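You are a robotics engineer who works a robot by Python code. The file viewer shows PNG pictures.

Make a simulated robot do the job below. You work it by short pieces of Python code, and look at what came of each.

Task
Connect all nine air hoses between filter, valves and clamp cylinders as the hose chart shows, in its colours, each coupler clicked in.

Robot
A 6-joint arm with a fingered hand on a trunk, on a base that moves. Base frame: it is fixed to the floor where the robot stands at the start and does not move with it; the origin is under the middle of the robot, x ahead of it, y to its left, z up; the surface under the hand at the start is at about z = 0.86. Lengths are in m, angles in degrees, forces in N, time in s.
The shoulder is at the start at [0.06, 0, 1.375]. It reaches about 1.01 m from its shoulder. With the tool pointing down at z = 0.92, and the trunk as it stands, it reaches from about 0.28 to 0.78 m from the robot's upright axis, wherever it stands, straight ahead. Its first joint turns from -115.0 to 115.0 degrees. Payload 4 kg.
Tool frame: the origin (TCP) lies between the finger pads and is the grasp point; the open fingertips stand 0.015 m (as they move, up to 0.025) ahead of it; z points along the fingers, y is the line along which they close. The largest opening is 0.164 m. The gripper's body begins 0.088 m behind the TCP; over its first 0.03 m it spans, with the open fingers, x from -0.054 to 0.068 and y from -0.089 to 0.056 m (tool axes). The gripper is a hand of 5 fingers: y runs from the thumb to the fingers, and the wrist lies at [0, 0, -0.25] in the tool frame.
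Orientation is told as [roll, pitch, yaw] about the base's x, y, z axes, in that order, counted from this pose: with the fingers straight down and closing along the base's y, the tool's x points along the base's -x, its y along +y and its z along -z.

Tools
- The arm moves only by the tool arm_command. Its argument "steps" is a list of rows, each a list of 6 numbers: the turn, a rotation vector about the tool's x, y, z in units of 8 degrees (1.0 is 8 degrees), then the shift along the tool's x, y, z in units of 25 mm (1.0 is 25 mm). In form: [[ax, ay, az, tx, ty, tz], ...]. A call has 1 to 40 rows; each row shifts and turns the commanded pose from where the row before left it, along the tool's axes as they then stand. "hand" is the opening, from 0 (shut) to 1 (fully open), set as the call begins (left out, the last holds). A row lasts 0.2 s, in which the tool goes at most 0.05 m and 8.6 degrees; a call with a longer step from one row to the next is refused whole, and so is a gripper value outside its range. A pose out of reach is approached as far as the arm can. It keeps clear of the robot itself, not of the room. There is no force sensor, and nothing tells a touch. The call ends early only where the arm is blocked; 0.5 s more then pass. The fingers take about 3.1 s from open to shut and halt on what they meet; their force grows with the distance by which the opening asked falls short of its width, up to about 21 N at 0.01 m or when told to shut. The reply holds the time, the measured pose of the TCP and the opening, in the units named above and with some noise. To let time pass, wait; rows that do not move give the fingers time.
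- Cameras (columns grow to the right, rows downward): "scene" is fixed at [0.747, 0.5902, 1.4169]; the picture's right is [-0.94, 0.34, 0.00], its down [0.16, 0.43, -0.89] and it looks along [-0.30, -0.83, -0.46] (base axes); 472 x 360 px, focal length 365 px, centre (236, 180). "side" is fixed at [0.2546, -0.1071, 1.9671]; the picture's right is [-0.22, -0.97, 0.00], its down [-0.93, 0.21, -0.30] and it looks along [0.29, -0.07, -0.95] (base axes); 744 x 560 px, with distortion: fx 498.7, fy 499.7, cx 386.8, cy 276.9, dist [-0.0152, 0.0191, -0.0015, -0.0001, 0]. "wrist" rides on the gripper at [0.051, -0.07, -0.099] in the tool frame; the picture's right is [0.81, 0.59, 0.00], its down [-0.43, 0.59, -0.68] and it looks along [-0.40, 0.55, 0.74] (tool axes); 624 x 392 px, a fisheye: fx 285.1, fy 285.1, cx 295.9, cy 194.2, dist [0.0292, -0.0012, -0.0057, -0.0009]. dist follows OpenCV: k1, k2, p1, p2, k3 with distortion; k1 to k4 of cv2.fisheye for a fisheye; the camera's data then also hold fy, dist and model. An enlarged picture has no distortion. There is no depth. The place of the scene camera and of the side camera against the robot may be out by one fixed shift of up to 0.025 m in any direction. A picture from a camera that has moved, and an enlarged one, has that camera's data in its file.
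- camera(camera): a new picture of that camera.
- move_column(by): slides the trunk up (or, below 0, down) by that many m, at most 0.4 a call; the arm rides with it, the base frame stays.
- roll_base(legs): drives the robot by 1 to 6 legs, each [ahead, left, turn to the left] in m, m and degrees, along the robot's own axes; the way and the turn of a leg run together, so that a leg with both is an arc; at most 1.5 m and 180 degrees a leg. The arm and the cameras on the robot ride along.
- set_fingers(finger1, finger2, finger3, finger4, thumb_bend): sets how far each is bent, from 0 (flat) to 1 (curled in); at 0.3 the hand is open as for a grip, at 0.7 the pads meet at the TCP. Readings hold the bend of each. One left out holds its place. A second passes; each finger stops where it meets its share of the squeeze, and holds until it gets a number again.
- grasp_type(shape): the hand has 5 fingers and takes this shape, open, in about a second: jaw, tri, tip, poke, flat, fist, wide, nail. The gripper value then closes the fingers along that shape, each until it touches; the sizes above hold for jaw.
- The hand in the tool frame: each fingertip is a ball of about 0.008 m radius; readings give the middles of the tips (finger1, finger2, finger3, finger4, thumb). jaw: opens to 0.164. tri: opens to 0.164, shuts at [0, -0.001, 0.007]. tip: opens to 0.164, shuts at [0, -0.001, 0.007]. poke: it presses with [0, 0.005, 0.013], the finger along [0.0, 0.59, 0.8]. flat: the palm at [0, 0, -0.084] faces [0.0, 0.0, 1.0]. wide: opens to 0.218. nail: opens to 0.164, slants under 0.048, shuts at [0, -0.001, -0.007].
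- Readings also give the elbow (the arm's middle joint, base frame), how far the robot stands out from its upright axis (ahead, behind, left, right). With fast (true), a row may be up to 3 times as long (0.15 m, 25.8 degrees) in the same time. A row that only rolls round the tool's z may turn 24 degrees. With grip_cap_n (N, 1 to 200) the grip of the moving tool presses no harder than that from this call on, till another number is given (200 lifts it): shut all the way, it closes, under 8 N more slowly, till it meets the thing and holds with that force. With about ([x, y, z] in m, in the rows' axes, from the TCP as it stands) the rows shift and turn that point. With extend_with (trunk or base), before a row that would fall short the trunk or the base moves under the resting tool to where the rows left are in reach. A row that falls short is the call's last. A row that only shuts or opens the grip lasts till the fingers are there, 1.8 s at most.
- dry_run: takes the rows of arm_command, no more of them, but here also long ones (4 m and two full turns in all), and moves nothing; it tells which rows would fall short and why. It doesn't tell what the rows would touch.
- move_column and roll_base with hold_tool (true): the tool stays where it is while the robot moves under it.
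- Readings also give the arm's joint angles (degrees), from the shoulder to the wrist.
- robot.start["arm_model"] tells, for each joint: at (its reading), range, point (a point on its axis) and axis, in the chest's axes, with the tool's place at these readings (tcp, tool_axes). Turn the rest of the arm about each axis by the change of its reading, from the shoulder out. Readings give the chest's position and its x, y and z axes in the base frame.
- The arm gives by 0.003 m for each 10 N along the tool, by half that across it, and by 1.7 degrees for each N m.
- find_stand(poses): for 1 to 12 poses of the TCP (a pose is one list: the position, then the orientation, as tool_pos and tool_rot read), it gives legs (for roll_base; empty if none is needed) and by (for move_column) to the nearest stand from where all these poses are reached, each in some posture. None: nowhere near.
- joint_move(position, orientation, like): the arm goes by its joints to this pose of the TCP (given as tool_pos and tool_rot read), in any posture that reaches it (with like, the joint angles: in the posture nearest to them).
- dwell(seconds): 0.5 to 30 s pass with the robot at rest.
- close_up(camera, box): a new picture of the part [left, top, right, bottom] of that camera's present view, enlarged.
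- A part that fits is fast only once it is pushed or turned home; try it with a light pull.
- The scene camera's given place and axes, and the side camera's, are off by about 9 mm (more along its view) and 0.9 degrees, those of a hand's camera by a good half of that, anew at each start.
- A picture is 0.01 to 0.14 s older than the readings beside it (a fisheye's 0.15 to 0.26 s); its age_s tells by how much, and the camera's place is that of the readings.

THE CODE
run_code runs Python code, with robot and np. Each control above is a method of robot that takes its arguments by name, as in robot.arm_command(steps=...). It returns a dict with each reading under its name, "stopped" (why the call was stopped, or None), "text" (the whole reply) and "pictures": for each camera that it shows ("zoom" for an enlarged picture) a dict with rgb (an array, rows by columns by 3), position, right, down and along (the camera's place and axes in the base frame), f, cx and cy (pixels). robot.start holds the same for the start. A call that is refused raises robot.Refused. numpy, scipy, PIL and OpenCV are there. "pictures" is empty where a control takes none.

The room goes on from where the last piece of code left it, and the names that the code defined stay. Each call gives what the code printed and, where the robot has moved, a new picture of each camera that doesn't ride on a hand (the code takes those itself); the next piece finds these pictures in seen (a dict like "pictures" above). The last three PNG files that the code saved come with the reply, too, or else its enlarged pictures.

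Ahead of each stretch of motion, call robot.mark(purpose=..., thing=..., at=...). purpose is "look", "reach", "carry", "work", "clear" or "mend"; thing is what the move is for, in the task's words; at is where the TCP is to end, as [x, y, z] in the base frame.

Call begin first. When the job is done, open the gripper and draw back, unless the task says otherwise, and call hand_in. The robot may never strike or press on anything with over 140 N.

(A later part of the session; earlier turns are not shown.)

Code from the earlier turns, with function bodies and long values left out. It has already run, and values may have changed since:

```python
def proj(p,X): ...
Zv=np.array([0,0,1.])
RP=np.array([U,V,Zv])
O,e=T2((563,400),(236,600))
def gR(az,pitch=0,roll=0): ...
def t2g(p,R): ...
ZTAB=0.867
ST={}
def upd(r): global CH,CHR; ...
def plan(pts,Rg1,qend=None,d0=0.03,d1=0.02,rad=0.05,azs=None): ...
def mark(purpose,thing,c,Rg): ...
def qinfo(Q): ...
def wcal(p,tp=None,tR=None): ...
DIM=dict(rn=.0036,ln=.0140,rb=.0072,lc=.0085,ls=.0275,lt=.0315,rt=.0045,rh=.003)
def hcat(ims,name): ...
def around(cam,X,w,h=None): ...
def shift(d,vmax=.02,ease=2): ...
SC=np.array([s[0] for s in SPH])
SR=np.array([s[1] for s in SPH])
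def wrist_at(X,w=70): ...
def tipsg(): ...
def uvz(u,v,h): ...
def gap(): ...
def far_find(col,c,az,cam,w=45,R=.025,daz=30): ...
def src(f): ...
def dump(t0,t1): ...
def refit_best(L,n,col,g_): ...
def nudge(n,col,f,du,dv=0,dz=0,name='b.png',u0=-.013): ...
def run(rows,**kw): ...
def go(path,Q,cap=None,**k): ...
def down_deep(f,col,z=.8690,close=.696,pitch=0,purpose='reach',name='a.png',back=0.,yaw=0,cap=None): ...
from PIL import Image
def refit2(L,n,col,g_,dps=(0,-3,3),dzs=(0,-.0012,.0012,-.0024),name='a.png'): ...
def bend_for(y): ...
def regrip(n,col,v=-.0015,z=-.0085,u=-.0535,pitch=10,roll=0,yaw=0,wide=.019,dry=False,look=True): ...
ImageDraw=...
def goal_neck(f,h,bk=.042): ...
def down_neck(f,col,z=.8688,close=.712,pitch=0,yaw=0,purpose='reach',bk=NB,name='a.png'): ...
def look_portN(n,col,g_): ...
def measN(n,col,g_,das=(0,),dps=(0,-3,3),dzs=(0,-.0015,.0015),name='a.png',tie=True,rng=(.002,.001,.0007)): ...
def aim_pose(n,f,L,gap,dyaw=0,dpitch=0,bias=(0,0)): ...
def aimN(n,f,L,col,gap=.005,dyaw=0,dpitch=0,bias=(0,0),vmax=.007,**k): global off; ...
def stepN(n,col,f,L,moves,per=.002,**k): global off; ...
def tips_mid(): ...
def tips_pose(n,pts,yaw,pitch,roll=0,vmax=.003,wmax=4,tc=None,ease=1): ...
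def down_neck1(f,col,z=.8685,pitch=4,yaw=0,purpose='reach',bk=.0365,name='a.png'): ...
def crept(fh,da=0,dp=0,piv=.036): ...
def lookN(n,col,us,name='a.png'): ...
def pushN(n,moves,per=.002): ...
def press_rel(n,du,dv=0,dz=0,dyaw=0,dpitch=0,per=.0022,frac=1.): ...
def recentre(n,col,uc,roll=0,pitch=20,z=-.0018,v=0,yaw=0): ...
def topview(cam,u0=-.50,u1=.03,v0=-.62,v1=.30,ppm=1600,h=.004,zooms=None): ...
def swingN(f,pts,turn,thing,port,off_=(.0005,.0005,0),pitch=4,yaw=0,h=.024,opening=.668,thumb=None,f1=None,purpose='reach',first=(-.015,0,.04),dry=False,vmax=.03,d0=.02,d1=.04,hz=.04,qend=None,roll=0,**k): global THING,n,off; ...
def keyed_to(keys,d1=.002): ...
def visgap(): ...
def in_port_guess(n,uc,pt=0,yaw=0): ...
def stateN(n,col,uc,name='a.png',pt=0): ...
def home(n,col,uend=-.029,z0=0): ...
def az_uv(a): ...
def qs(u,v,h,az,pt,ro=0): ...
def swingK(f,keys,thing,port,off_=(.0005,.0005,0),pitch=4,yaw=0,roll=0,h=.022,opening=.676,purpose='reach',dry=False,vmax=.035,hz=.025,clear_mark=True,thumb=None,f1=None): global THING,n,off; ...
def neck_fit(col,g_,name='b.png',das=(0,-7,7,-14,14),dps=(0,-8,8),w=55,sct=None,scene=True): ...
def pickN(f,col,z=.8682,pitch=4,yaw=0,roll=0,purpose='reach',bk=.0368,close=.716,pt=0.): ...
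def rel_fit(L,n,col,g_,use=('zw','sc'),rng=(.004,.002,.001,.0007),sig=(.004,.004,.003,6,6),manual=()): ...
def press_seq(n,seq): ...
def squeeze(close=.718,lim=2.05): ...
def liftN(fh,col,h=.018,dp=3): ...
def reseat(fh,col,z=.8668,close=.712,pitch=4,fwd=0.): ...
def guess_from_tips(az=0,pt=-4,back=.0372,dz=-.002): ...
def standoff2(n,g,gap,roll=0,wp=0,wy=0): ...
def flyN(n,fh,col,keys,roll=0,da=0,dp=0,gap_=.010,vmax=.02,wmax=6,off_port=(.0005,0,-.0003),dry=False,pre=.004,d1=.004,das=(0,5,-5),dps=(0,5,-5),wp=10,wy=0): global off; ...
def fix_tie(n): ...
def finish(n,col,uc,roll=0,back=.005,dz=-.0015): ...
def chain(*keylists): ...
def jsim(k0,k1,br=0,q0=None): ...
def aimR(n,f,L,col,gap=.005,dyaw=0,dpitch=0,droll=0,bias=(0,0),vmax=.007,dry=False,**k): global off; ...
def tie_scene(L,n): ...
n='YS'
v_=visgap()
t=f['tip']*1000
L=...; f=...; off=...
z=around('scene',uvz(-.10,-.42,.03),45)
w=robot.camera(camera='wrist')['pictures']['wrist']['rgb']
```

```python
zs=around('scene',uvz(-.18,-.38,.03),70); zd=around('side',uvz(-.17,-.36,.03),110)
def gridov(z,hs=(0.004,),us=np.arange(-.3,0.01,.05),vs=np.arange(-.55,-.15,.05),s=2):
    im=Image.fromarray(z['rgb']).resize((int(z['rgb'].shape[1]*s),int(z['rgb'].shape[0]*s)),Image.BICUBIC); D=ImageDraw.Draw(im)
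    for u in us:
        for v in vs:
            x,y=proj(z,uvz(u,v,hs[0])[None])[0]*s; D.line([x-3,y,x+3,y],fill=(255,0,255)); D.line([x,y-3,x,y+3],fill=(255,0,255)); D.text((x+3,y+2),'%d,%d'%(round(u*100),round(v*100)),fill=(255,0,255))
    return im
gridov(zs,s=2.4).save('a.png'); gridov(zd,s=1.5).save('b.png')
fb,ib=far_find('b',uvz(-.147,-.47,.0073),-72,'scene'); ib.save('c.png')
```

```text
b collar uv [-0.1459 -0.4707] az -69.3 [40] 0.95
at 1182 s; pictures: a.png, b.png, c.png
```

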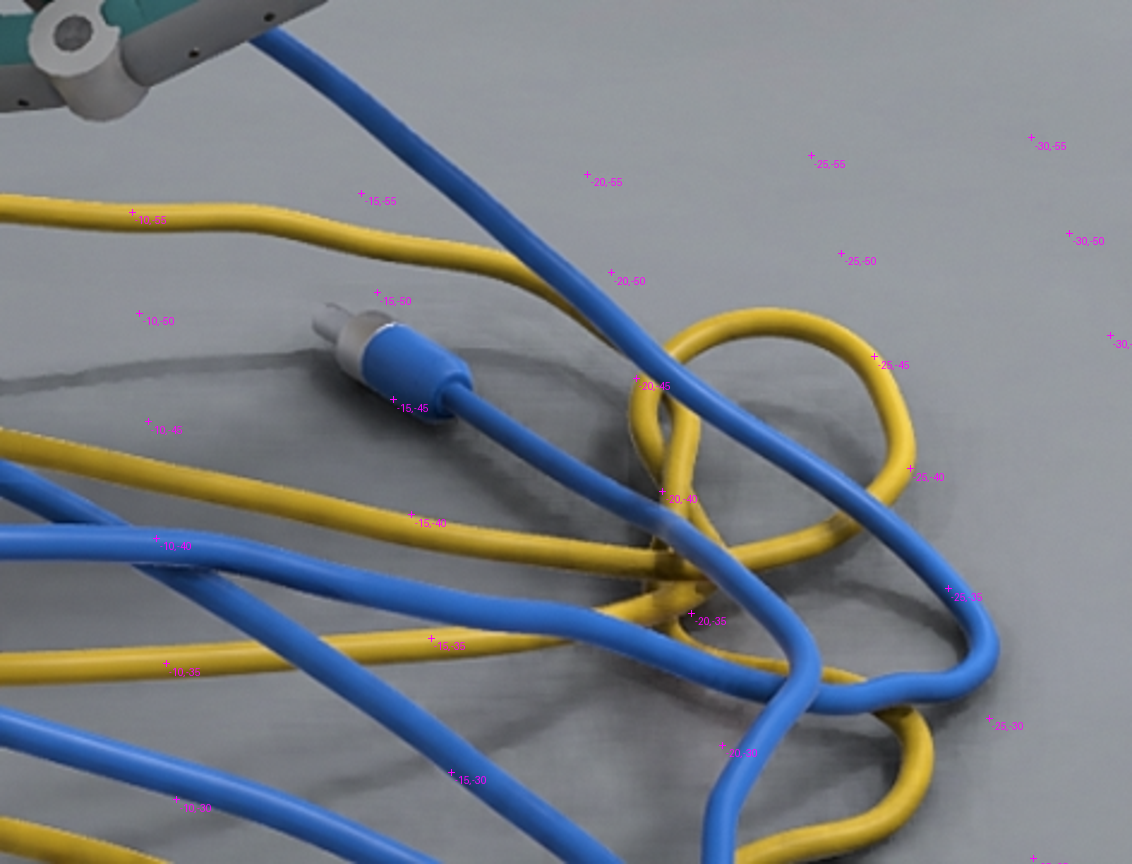

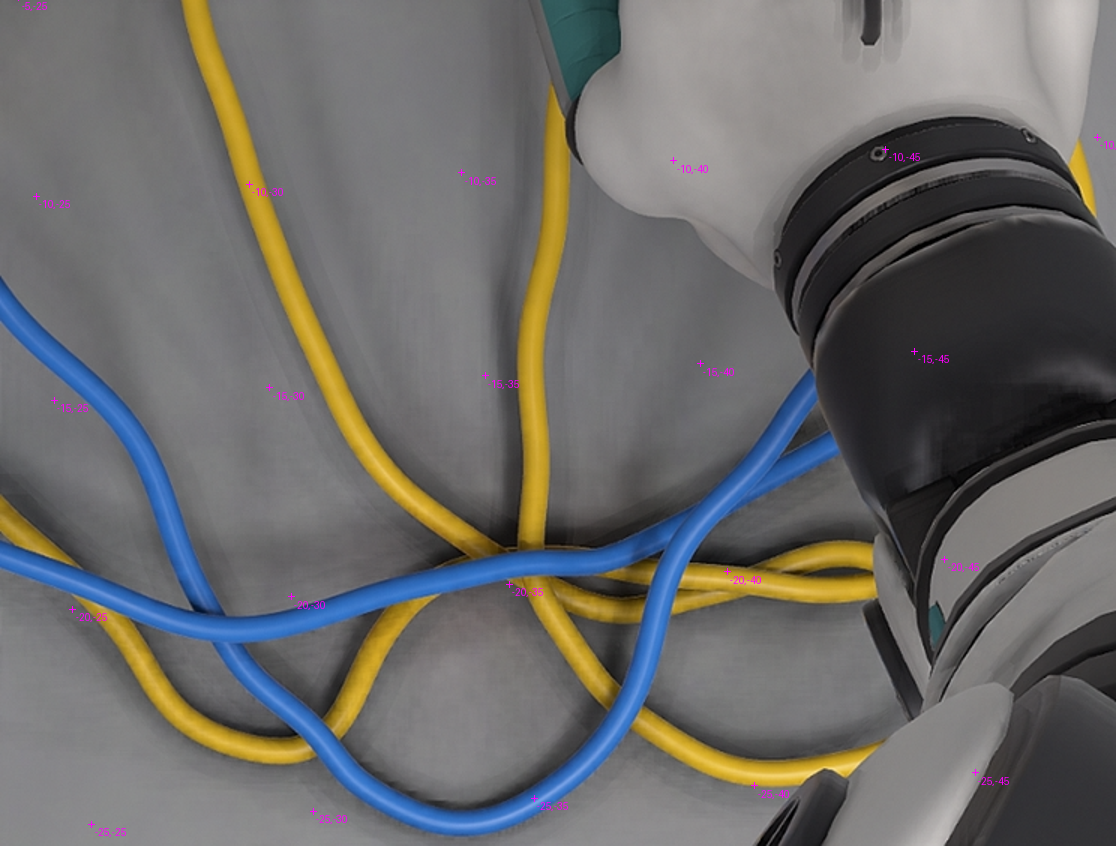

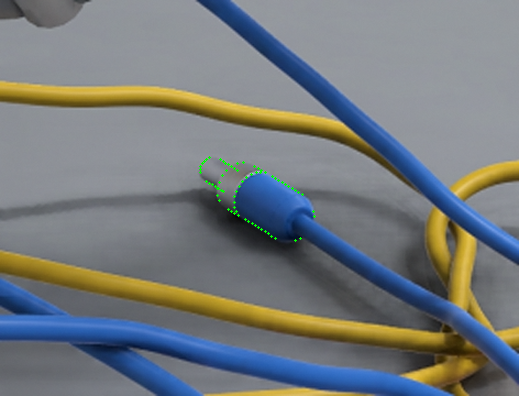

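```python
def ray_h(z,px,h):
    d=z['along']+z['right']*(px[0]-z['cx'])/z['f']+z['down']*(px[1]-z['cy'])/z['f']; t=(ZTAB+h-z['position'][2])/d[2]; return z['position']+d*t
def tri_line(zA,ptsA,zB,ptsB,hs=np.arange(0,.13,.0005)):
    B=np.array(ptsB,float); B=np.concatenate([np.linspace(B[i],B[i+1],40) for i in range(len(B)-1)]); out=[]
    for p in ptsA:
        X=np.array([ray_h(zA,p,h) for h in hs]); px=proj(zB,X); d=np.linalg.norm(px[:,None]-B[None],axis=2).min(1); k=d.argmin()
        c=RP@(X[k]-O); out.append([c[0],c[1],hs[k],d[k]])
    return np.array(out)
A=np.array([(0,553),(100,597),(180,620),(250,629),(300,620),(350,606),(400,590),(450,576),(500,567),(560,562),(610,556),(660,537),(780,475),(830,445)])/1.5
B=np.array([(716,862),(718,830),(730,780),(765,730),(800,685),(808,660),(790,622),(750,583),(700,543),(650,510),(550,457),(460,402)])/2.4
print(np.round(tri_line(zd,A,zs,B,np.arange(0,.05,.0005)),4))
A2=np.array([(460,822),(560,790),(625,715),(655,620),(690,530),(750,465),(805,385)])/1.5
B2=np.array([(940,686),(985,660),(975,615),(900,535),(800,463),(700,400),(600,318),(500,222),(400,140),(265,40)])/2.4
print(np.round(tri_line(zd,A2,zs,B2),4))
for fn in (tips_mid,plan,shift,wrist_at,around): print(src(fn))
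```

```text
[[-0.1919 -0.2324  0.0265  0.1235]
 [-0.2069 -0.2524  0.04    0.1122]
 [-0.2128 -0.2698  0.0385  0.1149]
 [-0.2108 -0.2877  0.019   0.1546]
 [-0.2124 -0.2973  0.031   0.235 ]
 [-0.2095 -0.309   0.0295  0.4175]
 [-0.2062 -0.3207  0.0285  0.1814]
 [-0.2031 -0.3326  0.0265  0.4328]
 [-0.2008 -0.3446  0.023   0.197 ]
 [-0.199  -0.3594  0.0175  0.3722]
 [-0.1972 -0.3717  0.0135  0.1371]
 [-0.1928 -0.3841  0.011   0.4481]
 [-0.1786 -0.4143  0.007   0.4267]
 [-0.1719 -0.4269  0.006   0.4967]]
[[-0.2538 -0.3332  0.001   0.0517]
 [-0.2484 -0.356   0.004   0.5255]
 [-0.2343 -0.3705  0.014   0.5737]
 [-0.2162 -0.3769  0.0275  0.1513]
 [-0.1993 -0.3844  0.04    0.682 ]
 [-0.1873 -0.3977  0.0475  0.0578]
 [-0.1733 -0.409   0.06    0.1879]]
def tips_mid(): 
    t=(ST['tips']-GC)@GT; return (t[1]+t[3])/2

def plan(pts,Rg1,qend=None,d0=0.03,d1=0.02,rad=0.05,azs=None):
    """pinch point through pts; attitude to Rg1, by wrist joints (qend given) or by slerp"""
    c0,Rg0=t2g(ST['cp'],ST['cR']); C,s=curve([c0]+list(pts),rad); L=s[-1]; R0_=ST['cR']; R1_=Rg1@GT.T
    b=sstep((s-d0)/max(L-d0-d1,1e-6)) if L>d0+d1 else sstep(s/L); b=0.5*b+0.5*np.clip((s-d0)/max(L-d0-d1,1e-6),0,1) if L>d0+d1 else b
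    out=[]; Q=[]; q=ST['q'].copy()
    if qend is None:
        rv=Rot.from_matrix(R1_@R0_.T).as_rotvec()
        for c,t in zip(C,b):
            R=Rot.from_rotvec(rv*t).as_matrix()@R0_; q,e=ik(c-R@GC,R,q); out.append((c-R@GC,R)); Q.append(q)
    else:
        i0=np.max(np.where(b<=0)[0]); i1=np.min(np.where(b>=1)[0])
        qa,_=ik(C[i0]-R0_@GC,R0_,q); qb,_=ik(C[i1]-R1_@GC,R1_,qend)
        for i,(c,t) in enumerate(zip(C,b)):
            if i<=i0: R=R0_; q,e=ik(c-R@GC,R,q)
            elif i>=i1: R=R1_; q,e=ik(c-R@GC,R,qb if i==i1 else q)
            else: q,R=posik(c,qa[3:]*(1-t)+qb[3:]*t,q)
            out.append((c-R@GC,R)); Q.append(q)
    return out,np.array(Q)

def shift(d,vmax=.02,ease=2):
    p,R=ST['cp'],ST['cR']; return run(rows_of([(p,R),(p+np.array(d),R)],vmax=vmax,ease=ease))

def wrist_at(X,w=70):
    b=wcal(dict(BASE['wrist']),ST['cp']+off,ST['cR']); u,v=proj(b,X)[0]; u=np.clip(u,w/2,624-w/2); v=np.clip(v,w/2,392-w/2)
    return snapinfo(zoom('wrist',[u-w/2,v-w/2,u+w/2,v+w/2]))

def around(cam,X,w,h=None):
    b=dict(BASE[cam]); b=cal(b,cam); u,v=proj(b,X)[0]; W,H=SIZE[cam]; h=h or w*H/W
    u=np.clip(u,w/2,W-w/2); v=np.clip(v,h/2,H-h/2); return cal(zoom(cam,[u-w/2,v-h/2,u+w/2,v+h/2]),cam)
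at 1182 s; pictures: none, as the robot has not moved
```

```python
A3=np.array([(5,290),(60,360),(120,425),(160,490),(190,580),(235,660),(300,720),(370,795)])/1.5
B3=np.array([(0,542),(200,550),(350,585),(480,615),(580,625),(700,672),(820,700),(920,686),(975,670)])/2.4
T2A=tri_line(zd,A3,zs,B3); print(np.round(T2A,3))
def poly(P,n=12): P=np.array(P); return np.concatenate([np.linspace(uvz(*P[i]),uvz(*P[i+1]),n) for i in range(len(P)-1)])
HZ=poly([(-.254,-.333,.004),(-.248,-.356,.004),(-.234,-.37,.014),(-.216,-.377,.0275),(-.199,-.384,.04),(-.173,-.409,.06),(-.11,-.455,.098),(-.06,-.476,.118),(-.03,-.48,.1225)])
H2=poly([(-.03,-.195,.1225),(-.07,-.2,.115)]+[tuple(x[:3]) for x in T2A])
H3=poly([(-.03,-.24,.1225),(-.07,-.23,.115),(-.13,-.19,.08),(-.2,-.14,.035),(-.245,-.1,.015)])
def hclear(path,Hs,k=11):
    ix=np.linspace(0,len(path)-1,k).astype(int)
    for H in Hs:
        d=np.array([(np.linalg.norm((SC@R.T+p)[:,None]-H[None],axis=2)-SR[:,None]-.003).min() for p,R in path]); print(np.round(d[ix]*1000).astype(int),'worst',round(d.min()*1000))
for pt in (0,-8,-15):
    ka=[(-.075,-.39,.15,-12,14,-3),(-.16,-.345,.13,-55,2,0),(-.2,-.327,.075,-82,pt,0),(-.205,-.325,.028,-84.5,pt,0)]
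    (path,Q),=chain(ka); hclear(path,(HZ,H2,H3))
print(len(SC))
```

```text
[[-0.147 -0.234  0.077  0.53 ]
 [-0.16  -0.245  0.066  0.339]
 [-0.172 -0.258  0.056  0.439]
 [-0.184 -0.267  0.044  0.46 ]
 [-0.202 -0.274  0.032  0.363]
 [-0.218 -0.283  0.022  0.112]
 [-0.231 -0.298  0.014  0.101]
 [-0.248 -0.313  0.007  0.277]]
q min [ 19.  55.  85. -58. -50. 128.] max [ 48.  71. 114.  75. -40. 156.] end [ 19.  70. 100.  75. -45. 131.] ok True
[31 41 57 62 65 67 65 58 51 39 24] worst 24
[110 111 105  94  83  72  59  45  29  11   2] worst 2
[100 102 100  95  89  85  79  74  72  63  52] worst 52
q min [ 22.  55.  85. -58. -50. 121.] max [ 48.  71. 114.  78. -34. 156.] end [ 22.  67. 101.  78. -36. 125.] ok True
[31 41 57 62 65 67 65 58 50 34 19] worst 19
[110 111 105  94  83  72  61  49  35  17   5] worst 5
[100 102 100  94  89  85  80  76  75  71  62] worst 62
q min [ 24.  55.  85. -58. -50. 110.] max [ 48.  71. 114.  87. -27. 156.] end [ 24.  65. 101.  84. -28. 116.] ok True
[31 41 57 62 65 67 65 59 46 30 15] worst 15
[110 111 105  94  82  72  62  53  41  22   9] worst 9
[100 102 100  94  89  84  80  77  77  78  70] worst 70
20
at 1182 s; pictures: none, as the robot has not moved
```

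```python
THING='blue hose for CLAMP Y SHUT (dropped end under the Z hose)'
mark('mend',THING,uvz(-.205,-.325,.028),gR(-84.5,-10))
upd(robot.set_fingers(finger2=.668,finger4=.668)); off=np.array([.0005,.0005,0])
ka=[(-.075,-.39,.15,-12,14,-3),(-.16,-.345,.125,-58,0,0),(-.2,-.327,.08,-83,-10,0),(-.205,-.325,.053,-84.5,-10,0)]
path,Q,ix=keyed_to(ka); go(path,Q,vmax=.025,wmax=8); tipsg()
zw=wrist_at(uvz(-.203,-.335,.028),170); zw=wcal(zw,ST['cp']+off,ST['cR'])
im=Image.fromarray(zw['rgb']); D=ImageDraw.Draw(im)
TD=tri_line(zd,A,zs,B,np.arange(0,.05,.0005))
for x in TD[4:]:
    a,b=proj(zw,uvz(*x[:3])[None])[0]; D.ellipse([a-2,b-2,a+2,b+2],fill=(255,0,255))
w=robot.camera(camera='wrist')['pictures']['wrist']['rgb']
hcat([im,Image.fromarray(w).resize((936,588),Image.BICUBIC)],'a.png')
```

```text
t 1186.0 pinch [ 0.5065 -0.3311  0.9144] err(mm,g-frame) [-1.  -0.1  0.2] rot [-0.16 -0.1  -0.02] q [ 22.4  62.  103.9  80.9 -33.6 120.9]
  f2 [ -1.  -15.5   0.4] f4 [-0.9 15.   1. ] [0.57, 0.66, 1.0, 0.66, 0.57]
at 1186 s; pictures: scene, side, a.png
```

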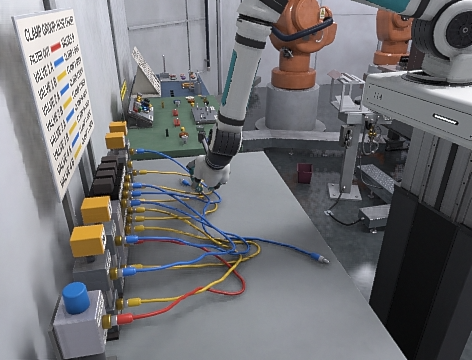

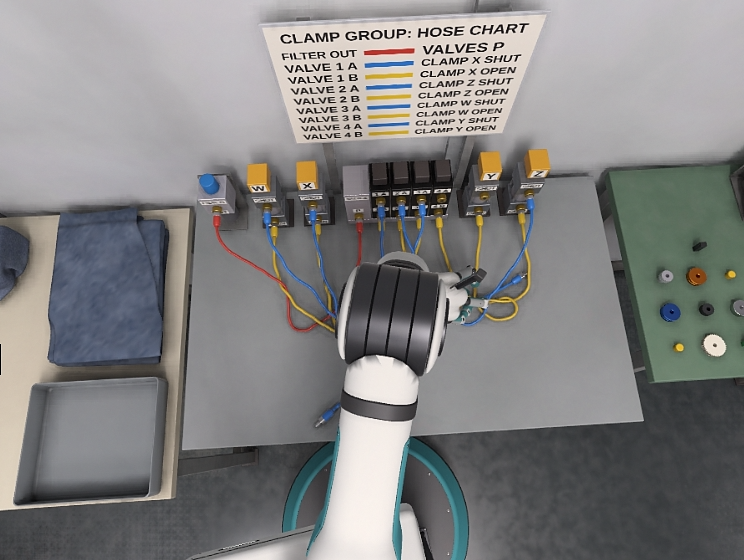

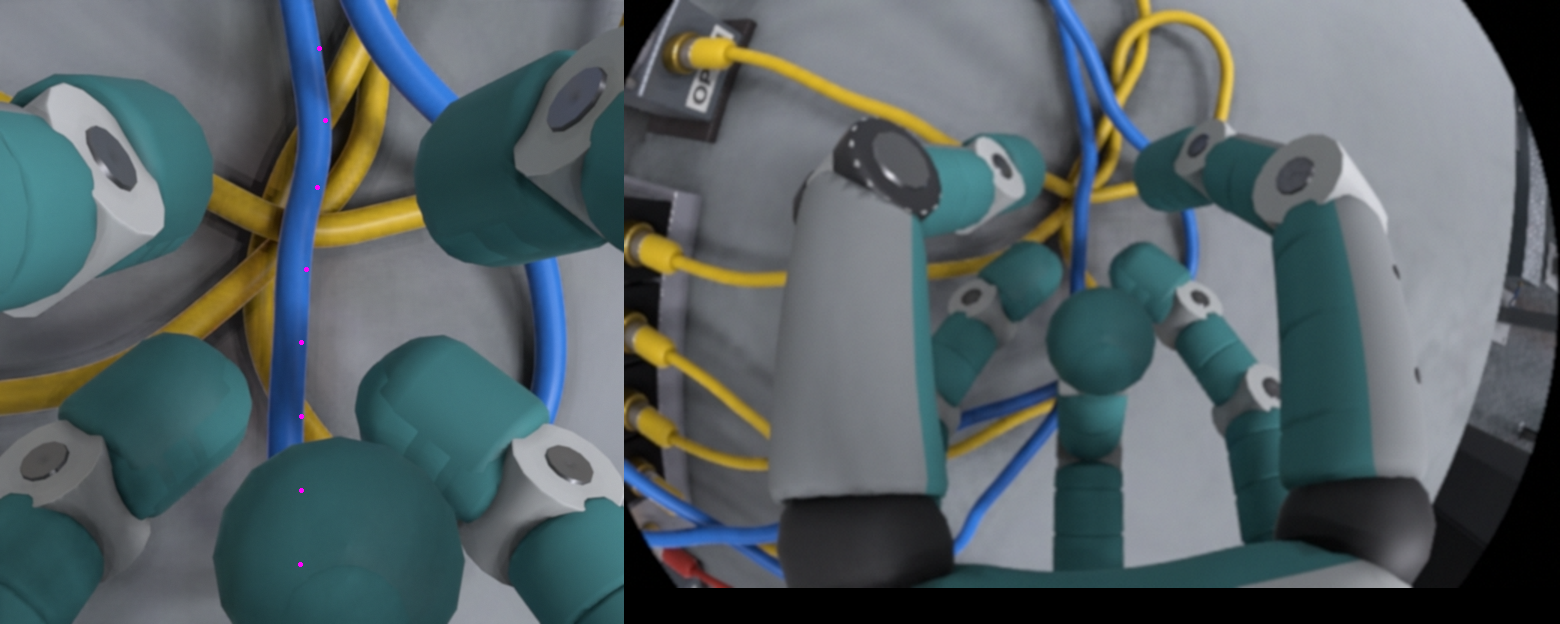

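```python
def width_at(z,x,y,vertical=True,col='b',half=32):
    im=z['rgb'].astype(float); 
    ch=(im[...,2]-im[...,0])/(im.sum(2)+30) if col=='b' else (im[...,0]-im[...,2])/(im.sum(2)+30)
    p=(ch[y-3:y+4,x-half:x+half].mean(0) if vertical else ch[y-half:y+half,x-3:x+4].mean(1))
    lin=(im[...,2]-im[...,0]) if col=='b' else (im[...,0]-im[...,2]); p=(lin[y-3:y+4,x-half:x+half].mean(0) if vertical else lin[y-half:y+half,x-3:x+4].mean(1))
    g=np.gradient(p); a=np.argmax(g[:half]); b=half+np.argmin(g[half:])
    sub=lambda k:k+.5*(g[k-1]-g[k+1])/(g[k-1]-2*g[k]+g[k+1])
    a,b=sub(a),sub(b); return b-a,(a+b)/2-half+(x if vertical else y)
for y in (60,120,180,300,330,360,390,420):
    x=int(np.interp(y,[60,120,180,300,420],[305,314,308,291,285])); w_,xc=width_at(zw,x,y)
    out=[]
    for h in (.005,.015,.025,.035):
        X=ray_h(zw,(xc,y),h); dist=(X-zw['position'])@zw['along']; out.append(round(w_/zw['f']*dist*1000,2))
    print(y,round(w_,1),round(xc,1),out,np.round(RP@(ray_h(zw,(xc,y),.025)-O),4)[:2])
w_,yc=width_at(zw,30,397,False,'y'); print('yellow',w_,[round(w_/zw['f']*((ray_h(zw,(30,yc),h)-zw['position'])@zw['along'])*1000,2) for h in (.003,.01)])
w_,xc=width_at(zw,548,350,True,'b',half=24); print('blue apex',w_,[round(w_/zw['f']*((ray_h(zw,(xc,350),h)-zw['position'])@zw['along'])*1000,2) for h in (.003,.01)])
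print(DIM)
```

```text
60 32.9 305.5 [np.float64(6.05), np.float64(5.72), np.float64(5.39), np.float64(5.05)] [-0.1915 -0.3771]
120 33.4 313.8 [np.float64(6.18), np.float64(5.84), np.float64(5.5), np.float64(5.16)] [-0.1954 -0.3682]
180 35.1 308.9 [np.float64(6.52), np.float64(6.17), np.float64(5.81), np.float64(5.45)] [-0.1972 -0.3587]
300 35.4 291.1 [np.float64(6.64), np.float64(6.28), np.float64(5.91), np.float64(5.55)] [-0.1996 -0.3389]
330 34.6 290.1 [np.float64(6.51), np.float64(6.15), np.float64(5.79), np.float64(5.43)] [-0.2007 -0.3341]
360 35.5 288.1 [np.float64(6.7), np.float64(6.33), np.float64(5.96), np.float64(5.59)] [-0.2018 -0.3292]
390 35.5 286.4 [np.float64(6.71), np.float64(6.34), np.float64(5.97), np.float64(5.6)] [-0.2028 -0.3243]
420 36.2 285.1 [np.float64(6.88), np.float64(6.5), np.float64(6.12), np.float64(5.74)] [-0.2039 -0.3193]
yellow 34.05371120107962 [np.float64(6.52), np.float64(6.27)]
blue apex 25.042915279319278 [np.float64(4.78), np.float64(4.59)]
{'rn': 0.0037444, 'ln': 0.0149776, 'rb': 0.0073876, 'lc': 0.009108, 'ls': 0.02783, 'lt': 0.032384, 'rt': 0.004554, 'rh': 0.003036}
at 1186 s; pictures: none, as the robot has not moved
```

```python
cc,Rg=t2g(ST['cp'],ST['cR']); goal=uvz(-.2030,-.3235,.0228)-off
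path,Q=plan([goal+Zv*.012,goal],Rg,d0=0,d1=.009,rad=.004); go(path,Q,vmax=.009,wmax=4); tipsg()
zw=wcal(wrist_at(uvz(-.202,-.333,.025),110),ST['cp']+off,ST['cR']); i0=Image.fromarray(zw['rgb'])
upd(robot.set_fingers(finger2=.716,finger4=.716)); tipsg(); print('vis %.2f gap %.1f'%(visgap(),gap()))
zw2=wcal(wrist_at(uvz(-.202,-.333,.025),110),ST['cp']+off,ST['cR'])
hcat([i0,Image.fromarray(zw2['rgb'])],'a.png')
```

```text
t 1187.5 pinch [ 0.508  -0.3318  0.8847] err(mm,g-frame) [ 0.2 -0.4  0.9] rot [-0.32 -0.06  0.12] q [ 22.2  66.7 100.5  79.1 -33.9 123.1]
  f2 [ -1.  -15.5   0.4] f4 [-0.9 15.   1. ] [0.57, 0.66, 1.0, 0.66, 0.57]
  f2 [ 1.5 -9.2  1.6] f4 [1.2 9.5 1.5] [0.57, 0.69, 1.0, 0.69, 0.57]
vis 3.99 gap 18.7
at 1188 s; pictures: scene, side, a.png
```

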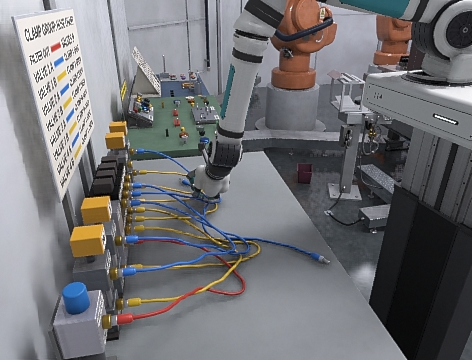

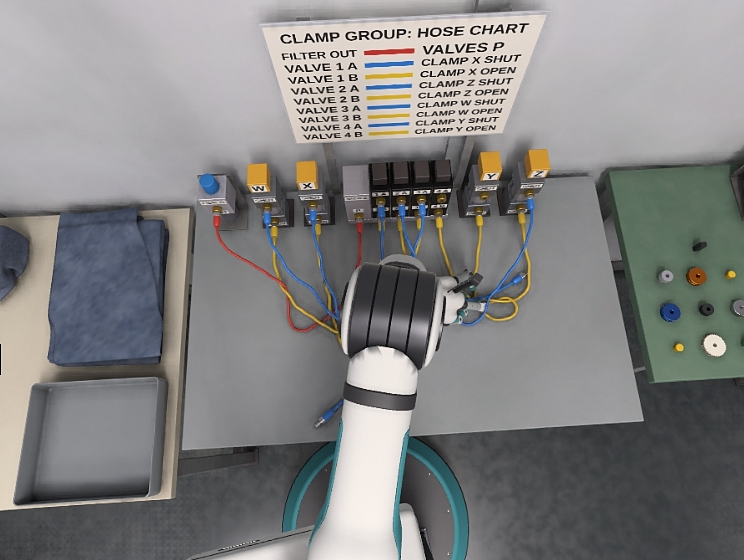

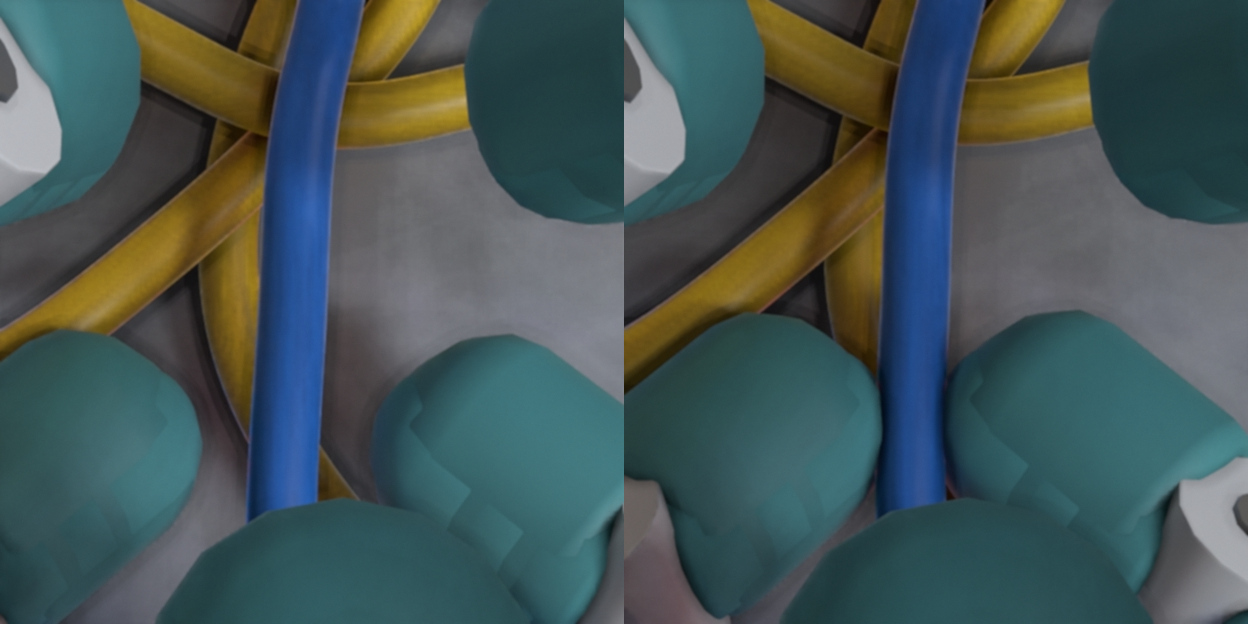

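```python
ka=[(-.206,-.314,.046,-84,-8),(-.216,-.275,.062,-82,-5),(-.25,-.195,.085,-78,-3)]
path,Q,ix=keyed_to(ka); qinfo(Q); hclear(path,(HZ,H2,H3))
mark('mend',THING,uvz(*ka[-1][:3]),gR(-78,-3)); go(path,Q,vmax=.012,wmax=4); tipsg()
w=robot.camera(camera='wrist')['pictures']['wrist']['rgb']; print('vis %.2f'%visgap())
zs=around('scene',uvz(-.22,-.30,.04),110)
hcat([Image.fromarray(zs['rgb']).resize((802,612),Image.BICUBIC),Image.fromarray(w).resize((936,588),Image.BICUBIC)],'a.png')
```

```text
q min [  3.  57. 100.  77. -44. 124.] max [ 22.  67. 119.  79. -34. 138.] end [  3.  57. 119.  79. -44. 138.] ok True
[ 15  29  41  52  63  75  88 101 114 126 139] worst 15
[ 6  1  0  6  6 14 27 40 49 60 72] worst -1
[61 62 61 53 45 40 38 40 44 51 57] worst 38
t 1192.5 pinch [ 0.4839 -0.198   0.9461] err(mm,g-frame) [ 1.6 -0.3  0.2] rot [ 0.02 -0.12 -0.14] q [  3.5  56.9 118.8  78.9 -44.  138. ]
  f2 [ 2.5 -8.9  1.9] f4 [1.3 9.5 2.4] [0.57, 0.69, 1.0, 0.69, 0.57]
vis 3.50
at 1193 s; pictures: scene, side, a.png
```

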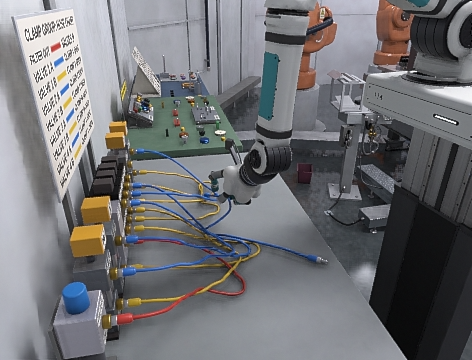

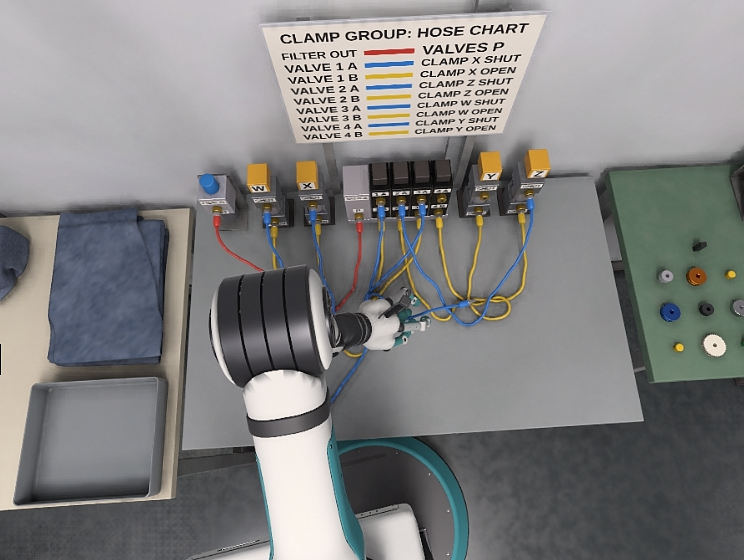

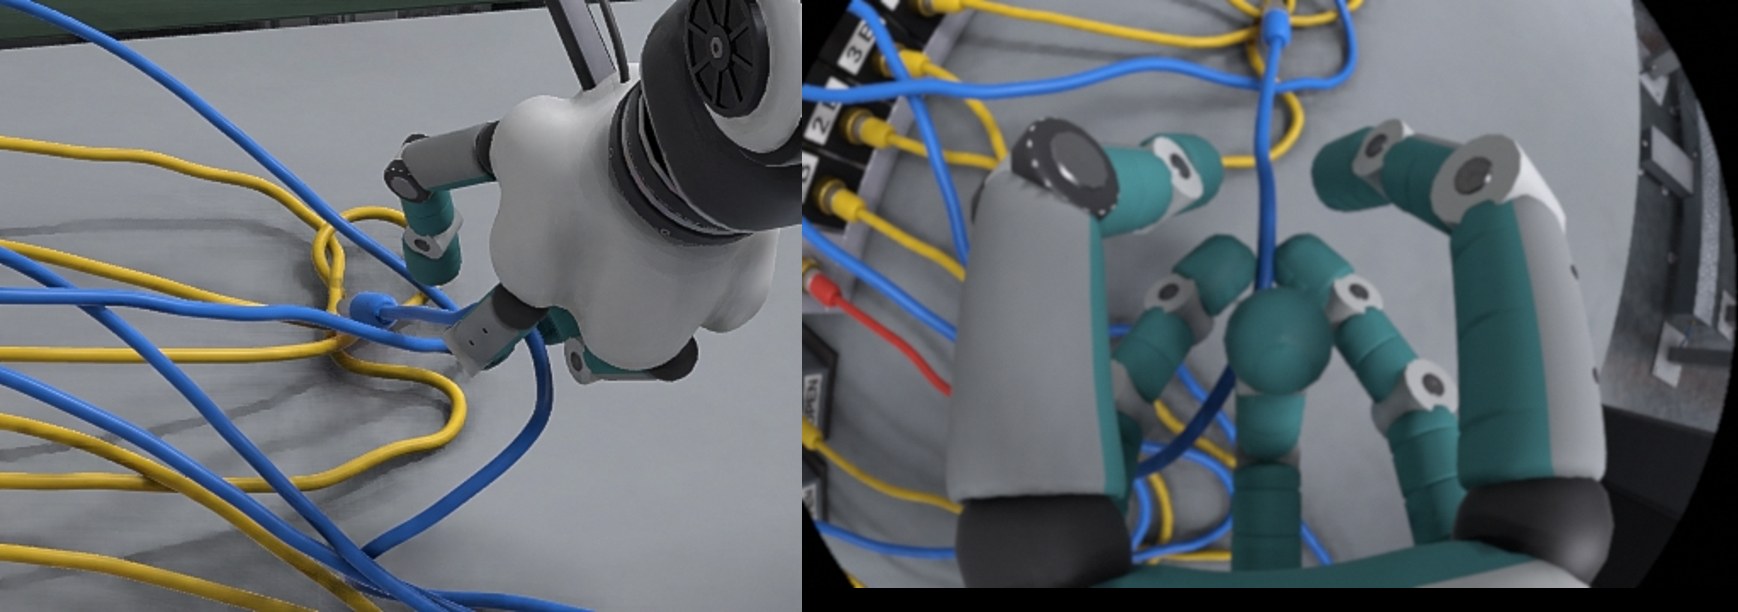

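```python
ka=[(-.295,-.205,.115,-82,-2),(-.345,-.31,.11,-80,-2),(-.362,-.41,.075,-68,-2),(-.368,-.405,.04,-64,-2),(-.376,-.39,.0095,-63,-2)]
path,Q,ix=keyed_to(ka); qinfo(Q); hclear(path,(HZ,H2,H3))
mark('mend',THING,uvz(*ka[-1][:3]),gR(-63,-2)); go(path,Q,vmax=.016,wmax=4); tipsg(); print('vis %.2f'%visgap())
topview('scene',-.52,.03,-.68,.10,1400).save('a.png'); topview('side',-.52,.03,-.68,.10,1400).save('b.png')
```

```text
q min [  3.  52. 119.  12. -61. 138.] max [ 49.  71. 133.  81. -44. 150.] end [ 48.  71. 125.  12. -61. 148.] ok True
[139 150 150 135 122 113 108 108 109  99  95] worst 95
[ 72  98 113 114 115 111 112 117 115 106 101] worst 72
[ 57  83 106 126 147 169 191 214 236 238 231] worst 57
t 1198.3 pinch [ 0.328  -0.3685  0.8712] err(mm,g-frame) [0.9 0.3 0.7] rot [-0.06 -0.08 -0.06] q [ 48.1  70.5 124.9  12.4 -60.9 148.4]
  f2 [ 1.8 -9.   2.1] f4 [2.1 9.6 1.9] [0.57, 0.69, 1.0, 0.69, 0.57]
vis 3.95
at 1198 s; pictures: scene, side, a.png, b.png
```

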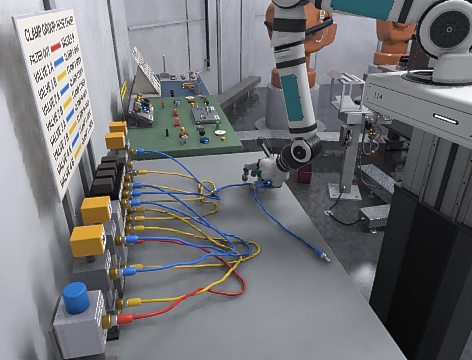

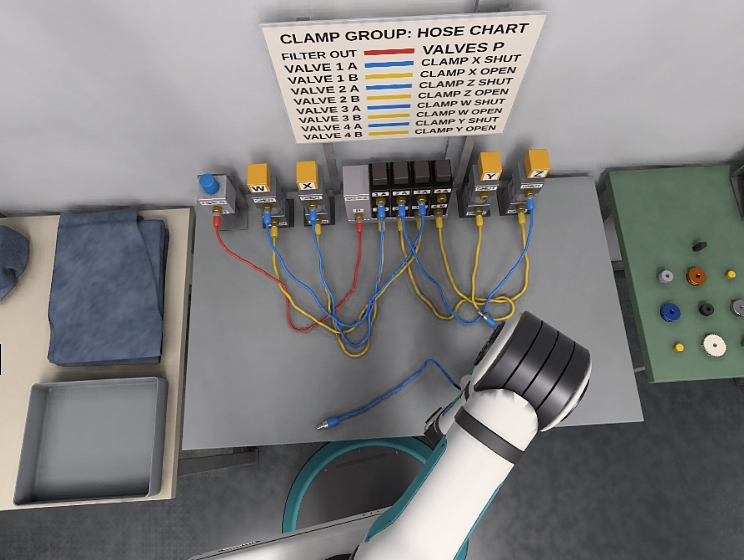

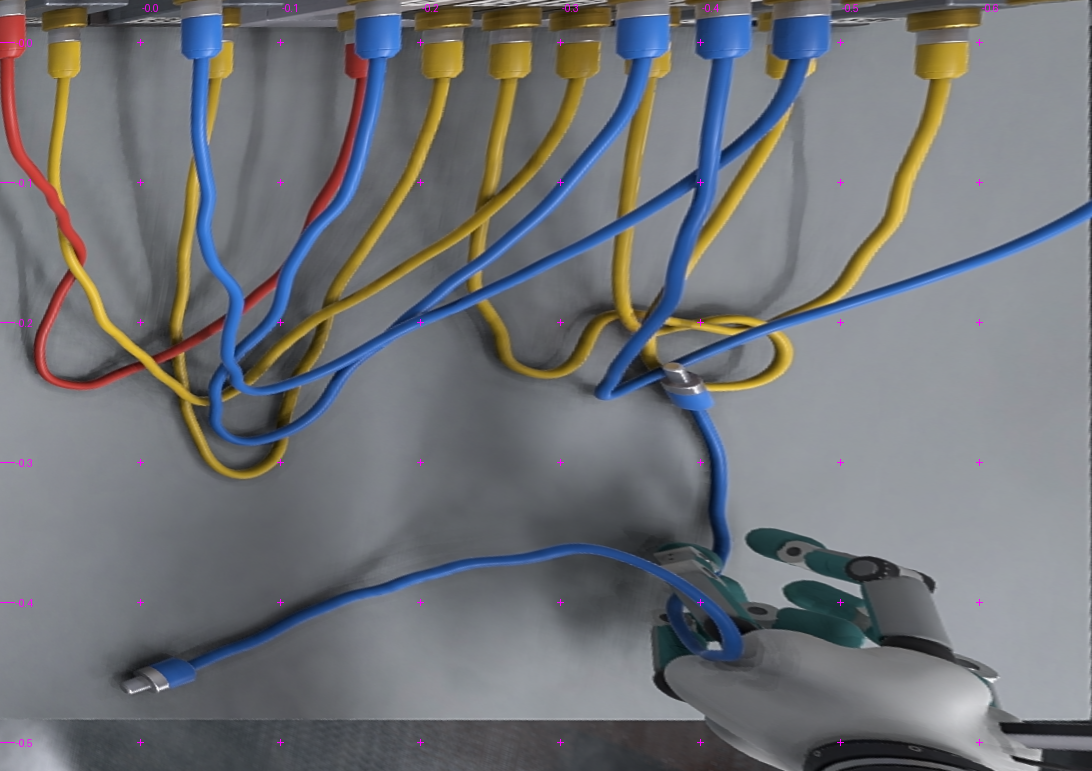

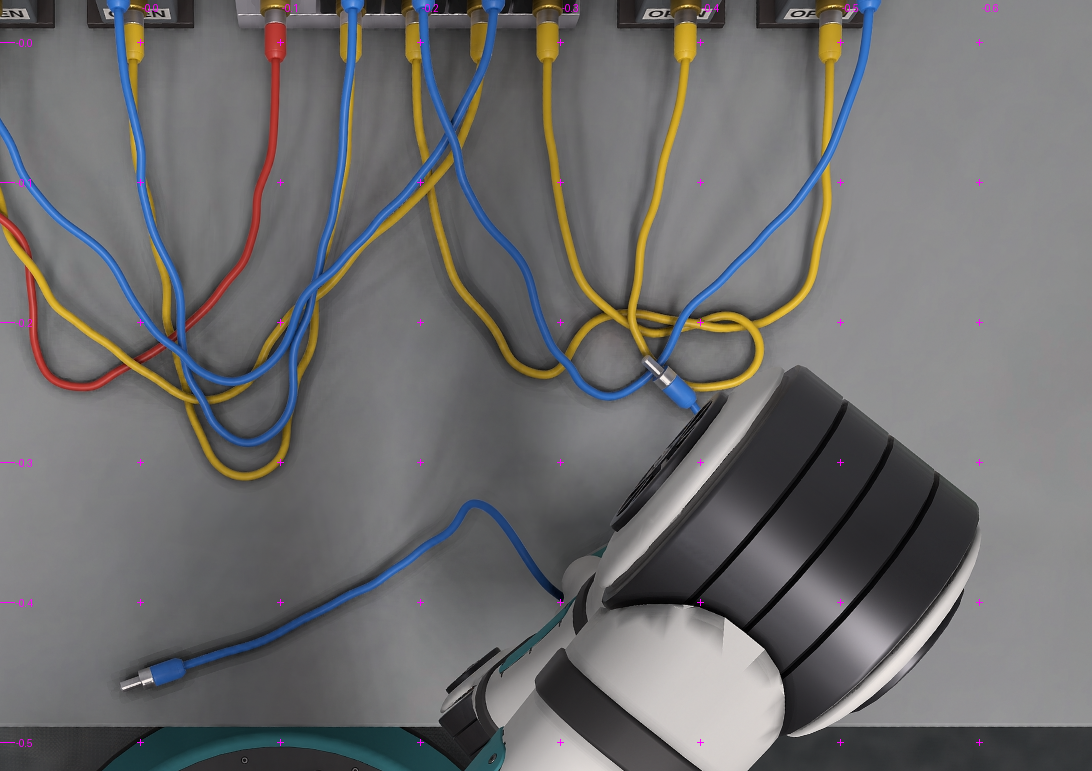

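```python
w=robot.camera(camera='wrist')['pictures']['wrist']['rgb']; Image.fromarray(w).resize((1248,784),Image.BICUBIC).save('a.png')
zs=around('scene',uvz(-.34,-.35,.03),95); gridov(zs,us=np.arange(-.5,-.19,.05),vs=np.arange(-.55,-.15,.05),s=2.4).save('b.png')
for az in (-10,10,30,45): qs(-.3,-.40,.008,az,4)
```

```text
(-0.3, -0.4, 0.008, -10, 4, 0) [([68, 74, 107, 122, 52, -37], True), ([68, 74, 107, -58, -52, 143], True)]
(-0.3, -0.4, 0.008, 10, 4, 0) [([71, 75, 96, 92, 51, -25], True), ([71, 75, 96, -88, -51, 155], True)]
(-0.3, -0.4, 0.008, 30, 4, 0) [([71, 79, 83, 66, 58, -15], True), ([71, 79, 83, -114, -58, 165], True)]
(-0.3, -0.4, 0.008, 45, 4, 0) [([70, 83, 71, 52, 66, -10], True), ([70, 83, 71, -128, -66, 170], True)]
at 1198 s; pictures: a.png, b.png
```

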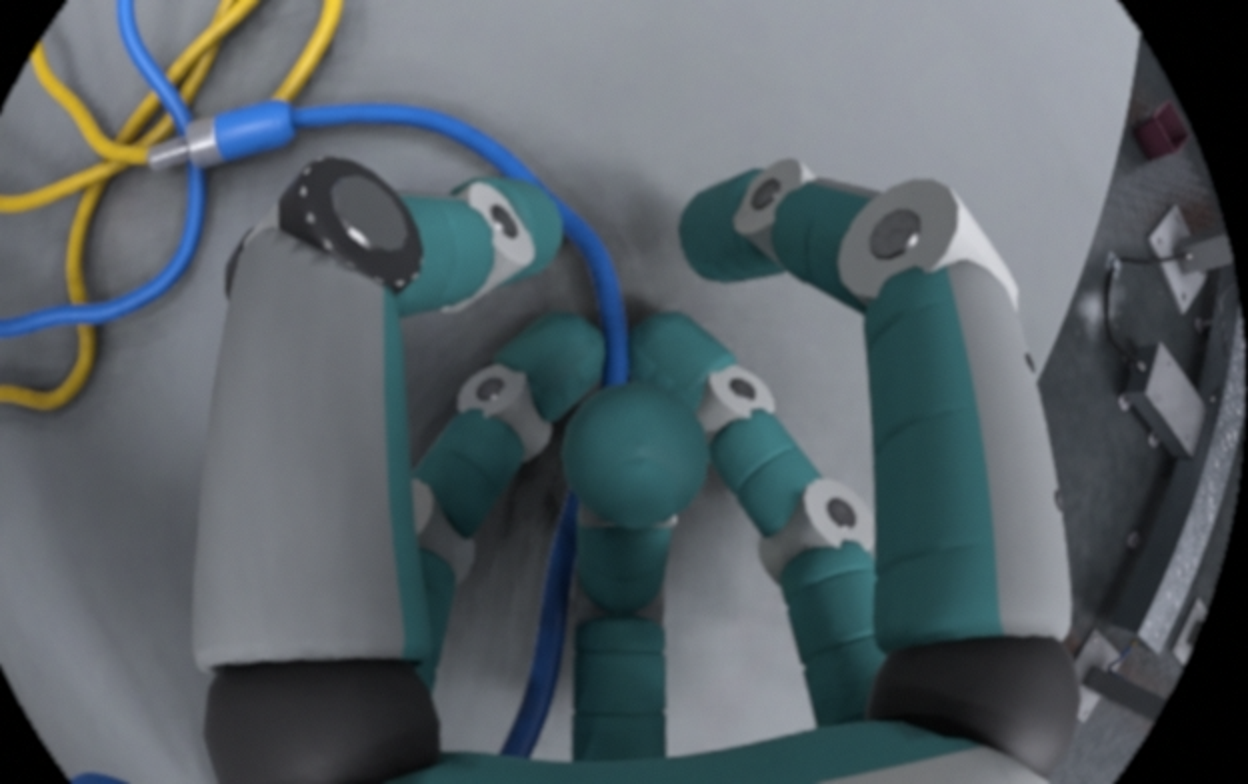

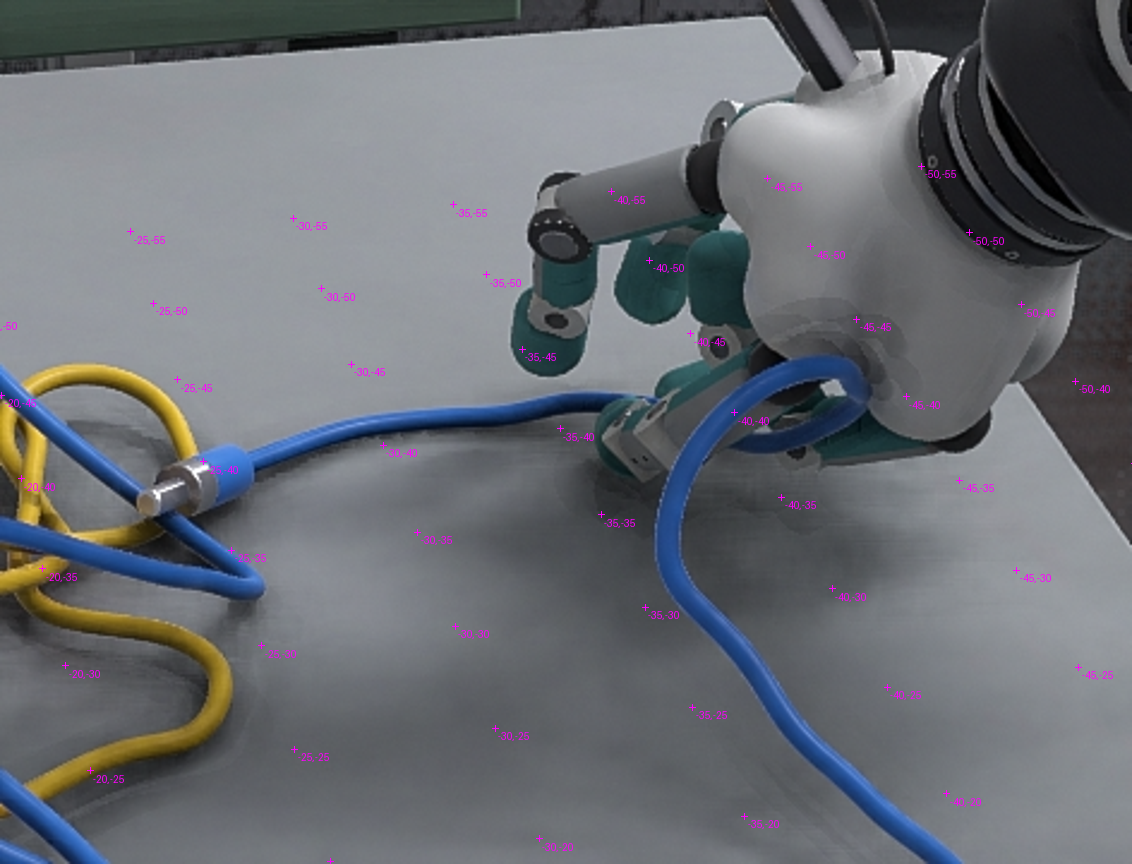

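```python
ka=[(-.39,-.41,.011,-68,-2),(-.402,-.432,.009,-73,-2)]
path,Q,ix=keyed_to(ka); qinfo(Q)
mark('mend',THING,uvz(*ka[-1][:3]),gR(-73,-2)); go(path,Q,vmax=.009,wmax=3); tipsg()
upd(robot.set_fingers(finger2=.672,finger4=.672))
kb=[(-.40,-.432,.035,-70,0),(-.375,-.425,.07,-35,3)]
path,Q,ix=keyed_to(kb); qinfo(Q); go(path,Q,vmax=.02,wmax=8); tipsg()
topview('scene',-.52,.03,-.68,.10,1400).save('a.png')
w=robot.camera(camera='wrist')['pictures']['wrist']['rgb']; Image.fromarray(w).resize((1248,784),Image.BICUBIC).save('b.png')
```

```text
q min [ 48.  70. 122.  12. -61. 148.] max [ 52.  71. 125.  18. -58. 149.] end [ 52.  70. 122.  18. -58. 149.] ok True
t 1200.3 pinch [ 0.2942 -0.4051  0.8712] err(mm,g-frame) [-0.  -0.5  1.2] rot [-0.1   0.01 -0.11] q [ 51.9  70.  122.8  17.9 -58.2 149.2]
  f2 [ 1.8 -9.   2.1] f4 [2.1 9.6 1.9] [0.57, 0.69, 1.0, 0.69, 0.57]
q min [ 52.  62. 122. -32. -63. 138.] max [ 71.  70. 128.  18. -58. 149.] end [ 71.  62. 127. -32. -58. 138.] ok True
t 1203.3 pinch [ 0.3237 -0.403   0.9313] err(mm,g-frame) [1.3 0.2 0.2] rot [ 0.03 -0.11 -0.01] q [ 70.8  62.2 126.7 -32.1 -58.6 137.8]
  f2 [  0.2 -13.    0.6] f4 [ 0.1 14.1  0.7] [0.57, 0.67, 1.0, 0.67, 0.57]
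at 1203 s; pictures: scene, side, a.png, b.png
```

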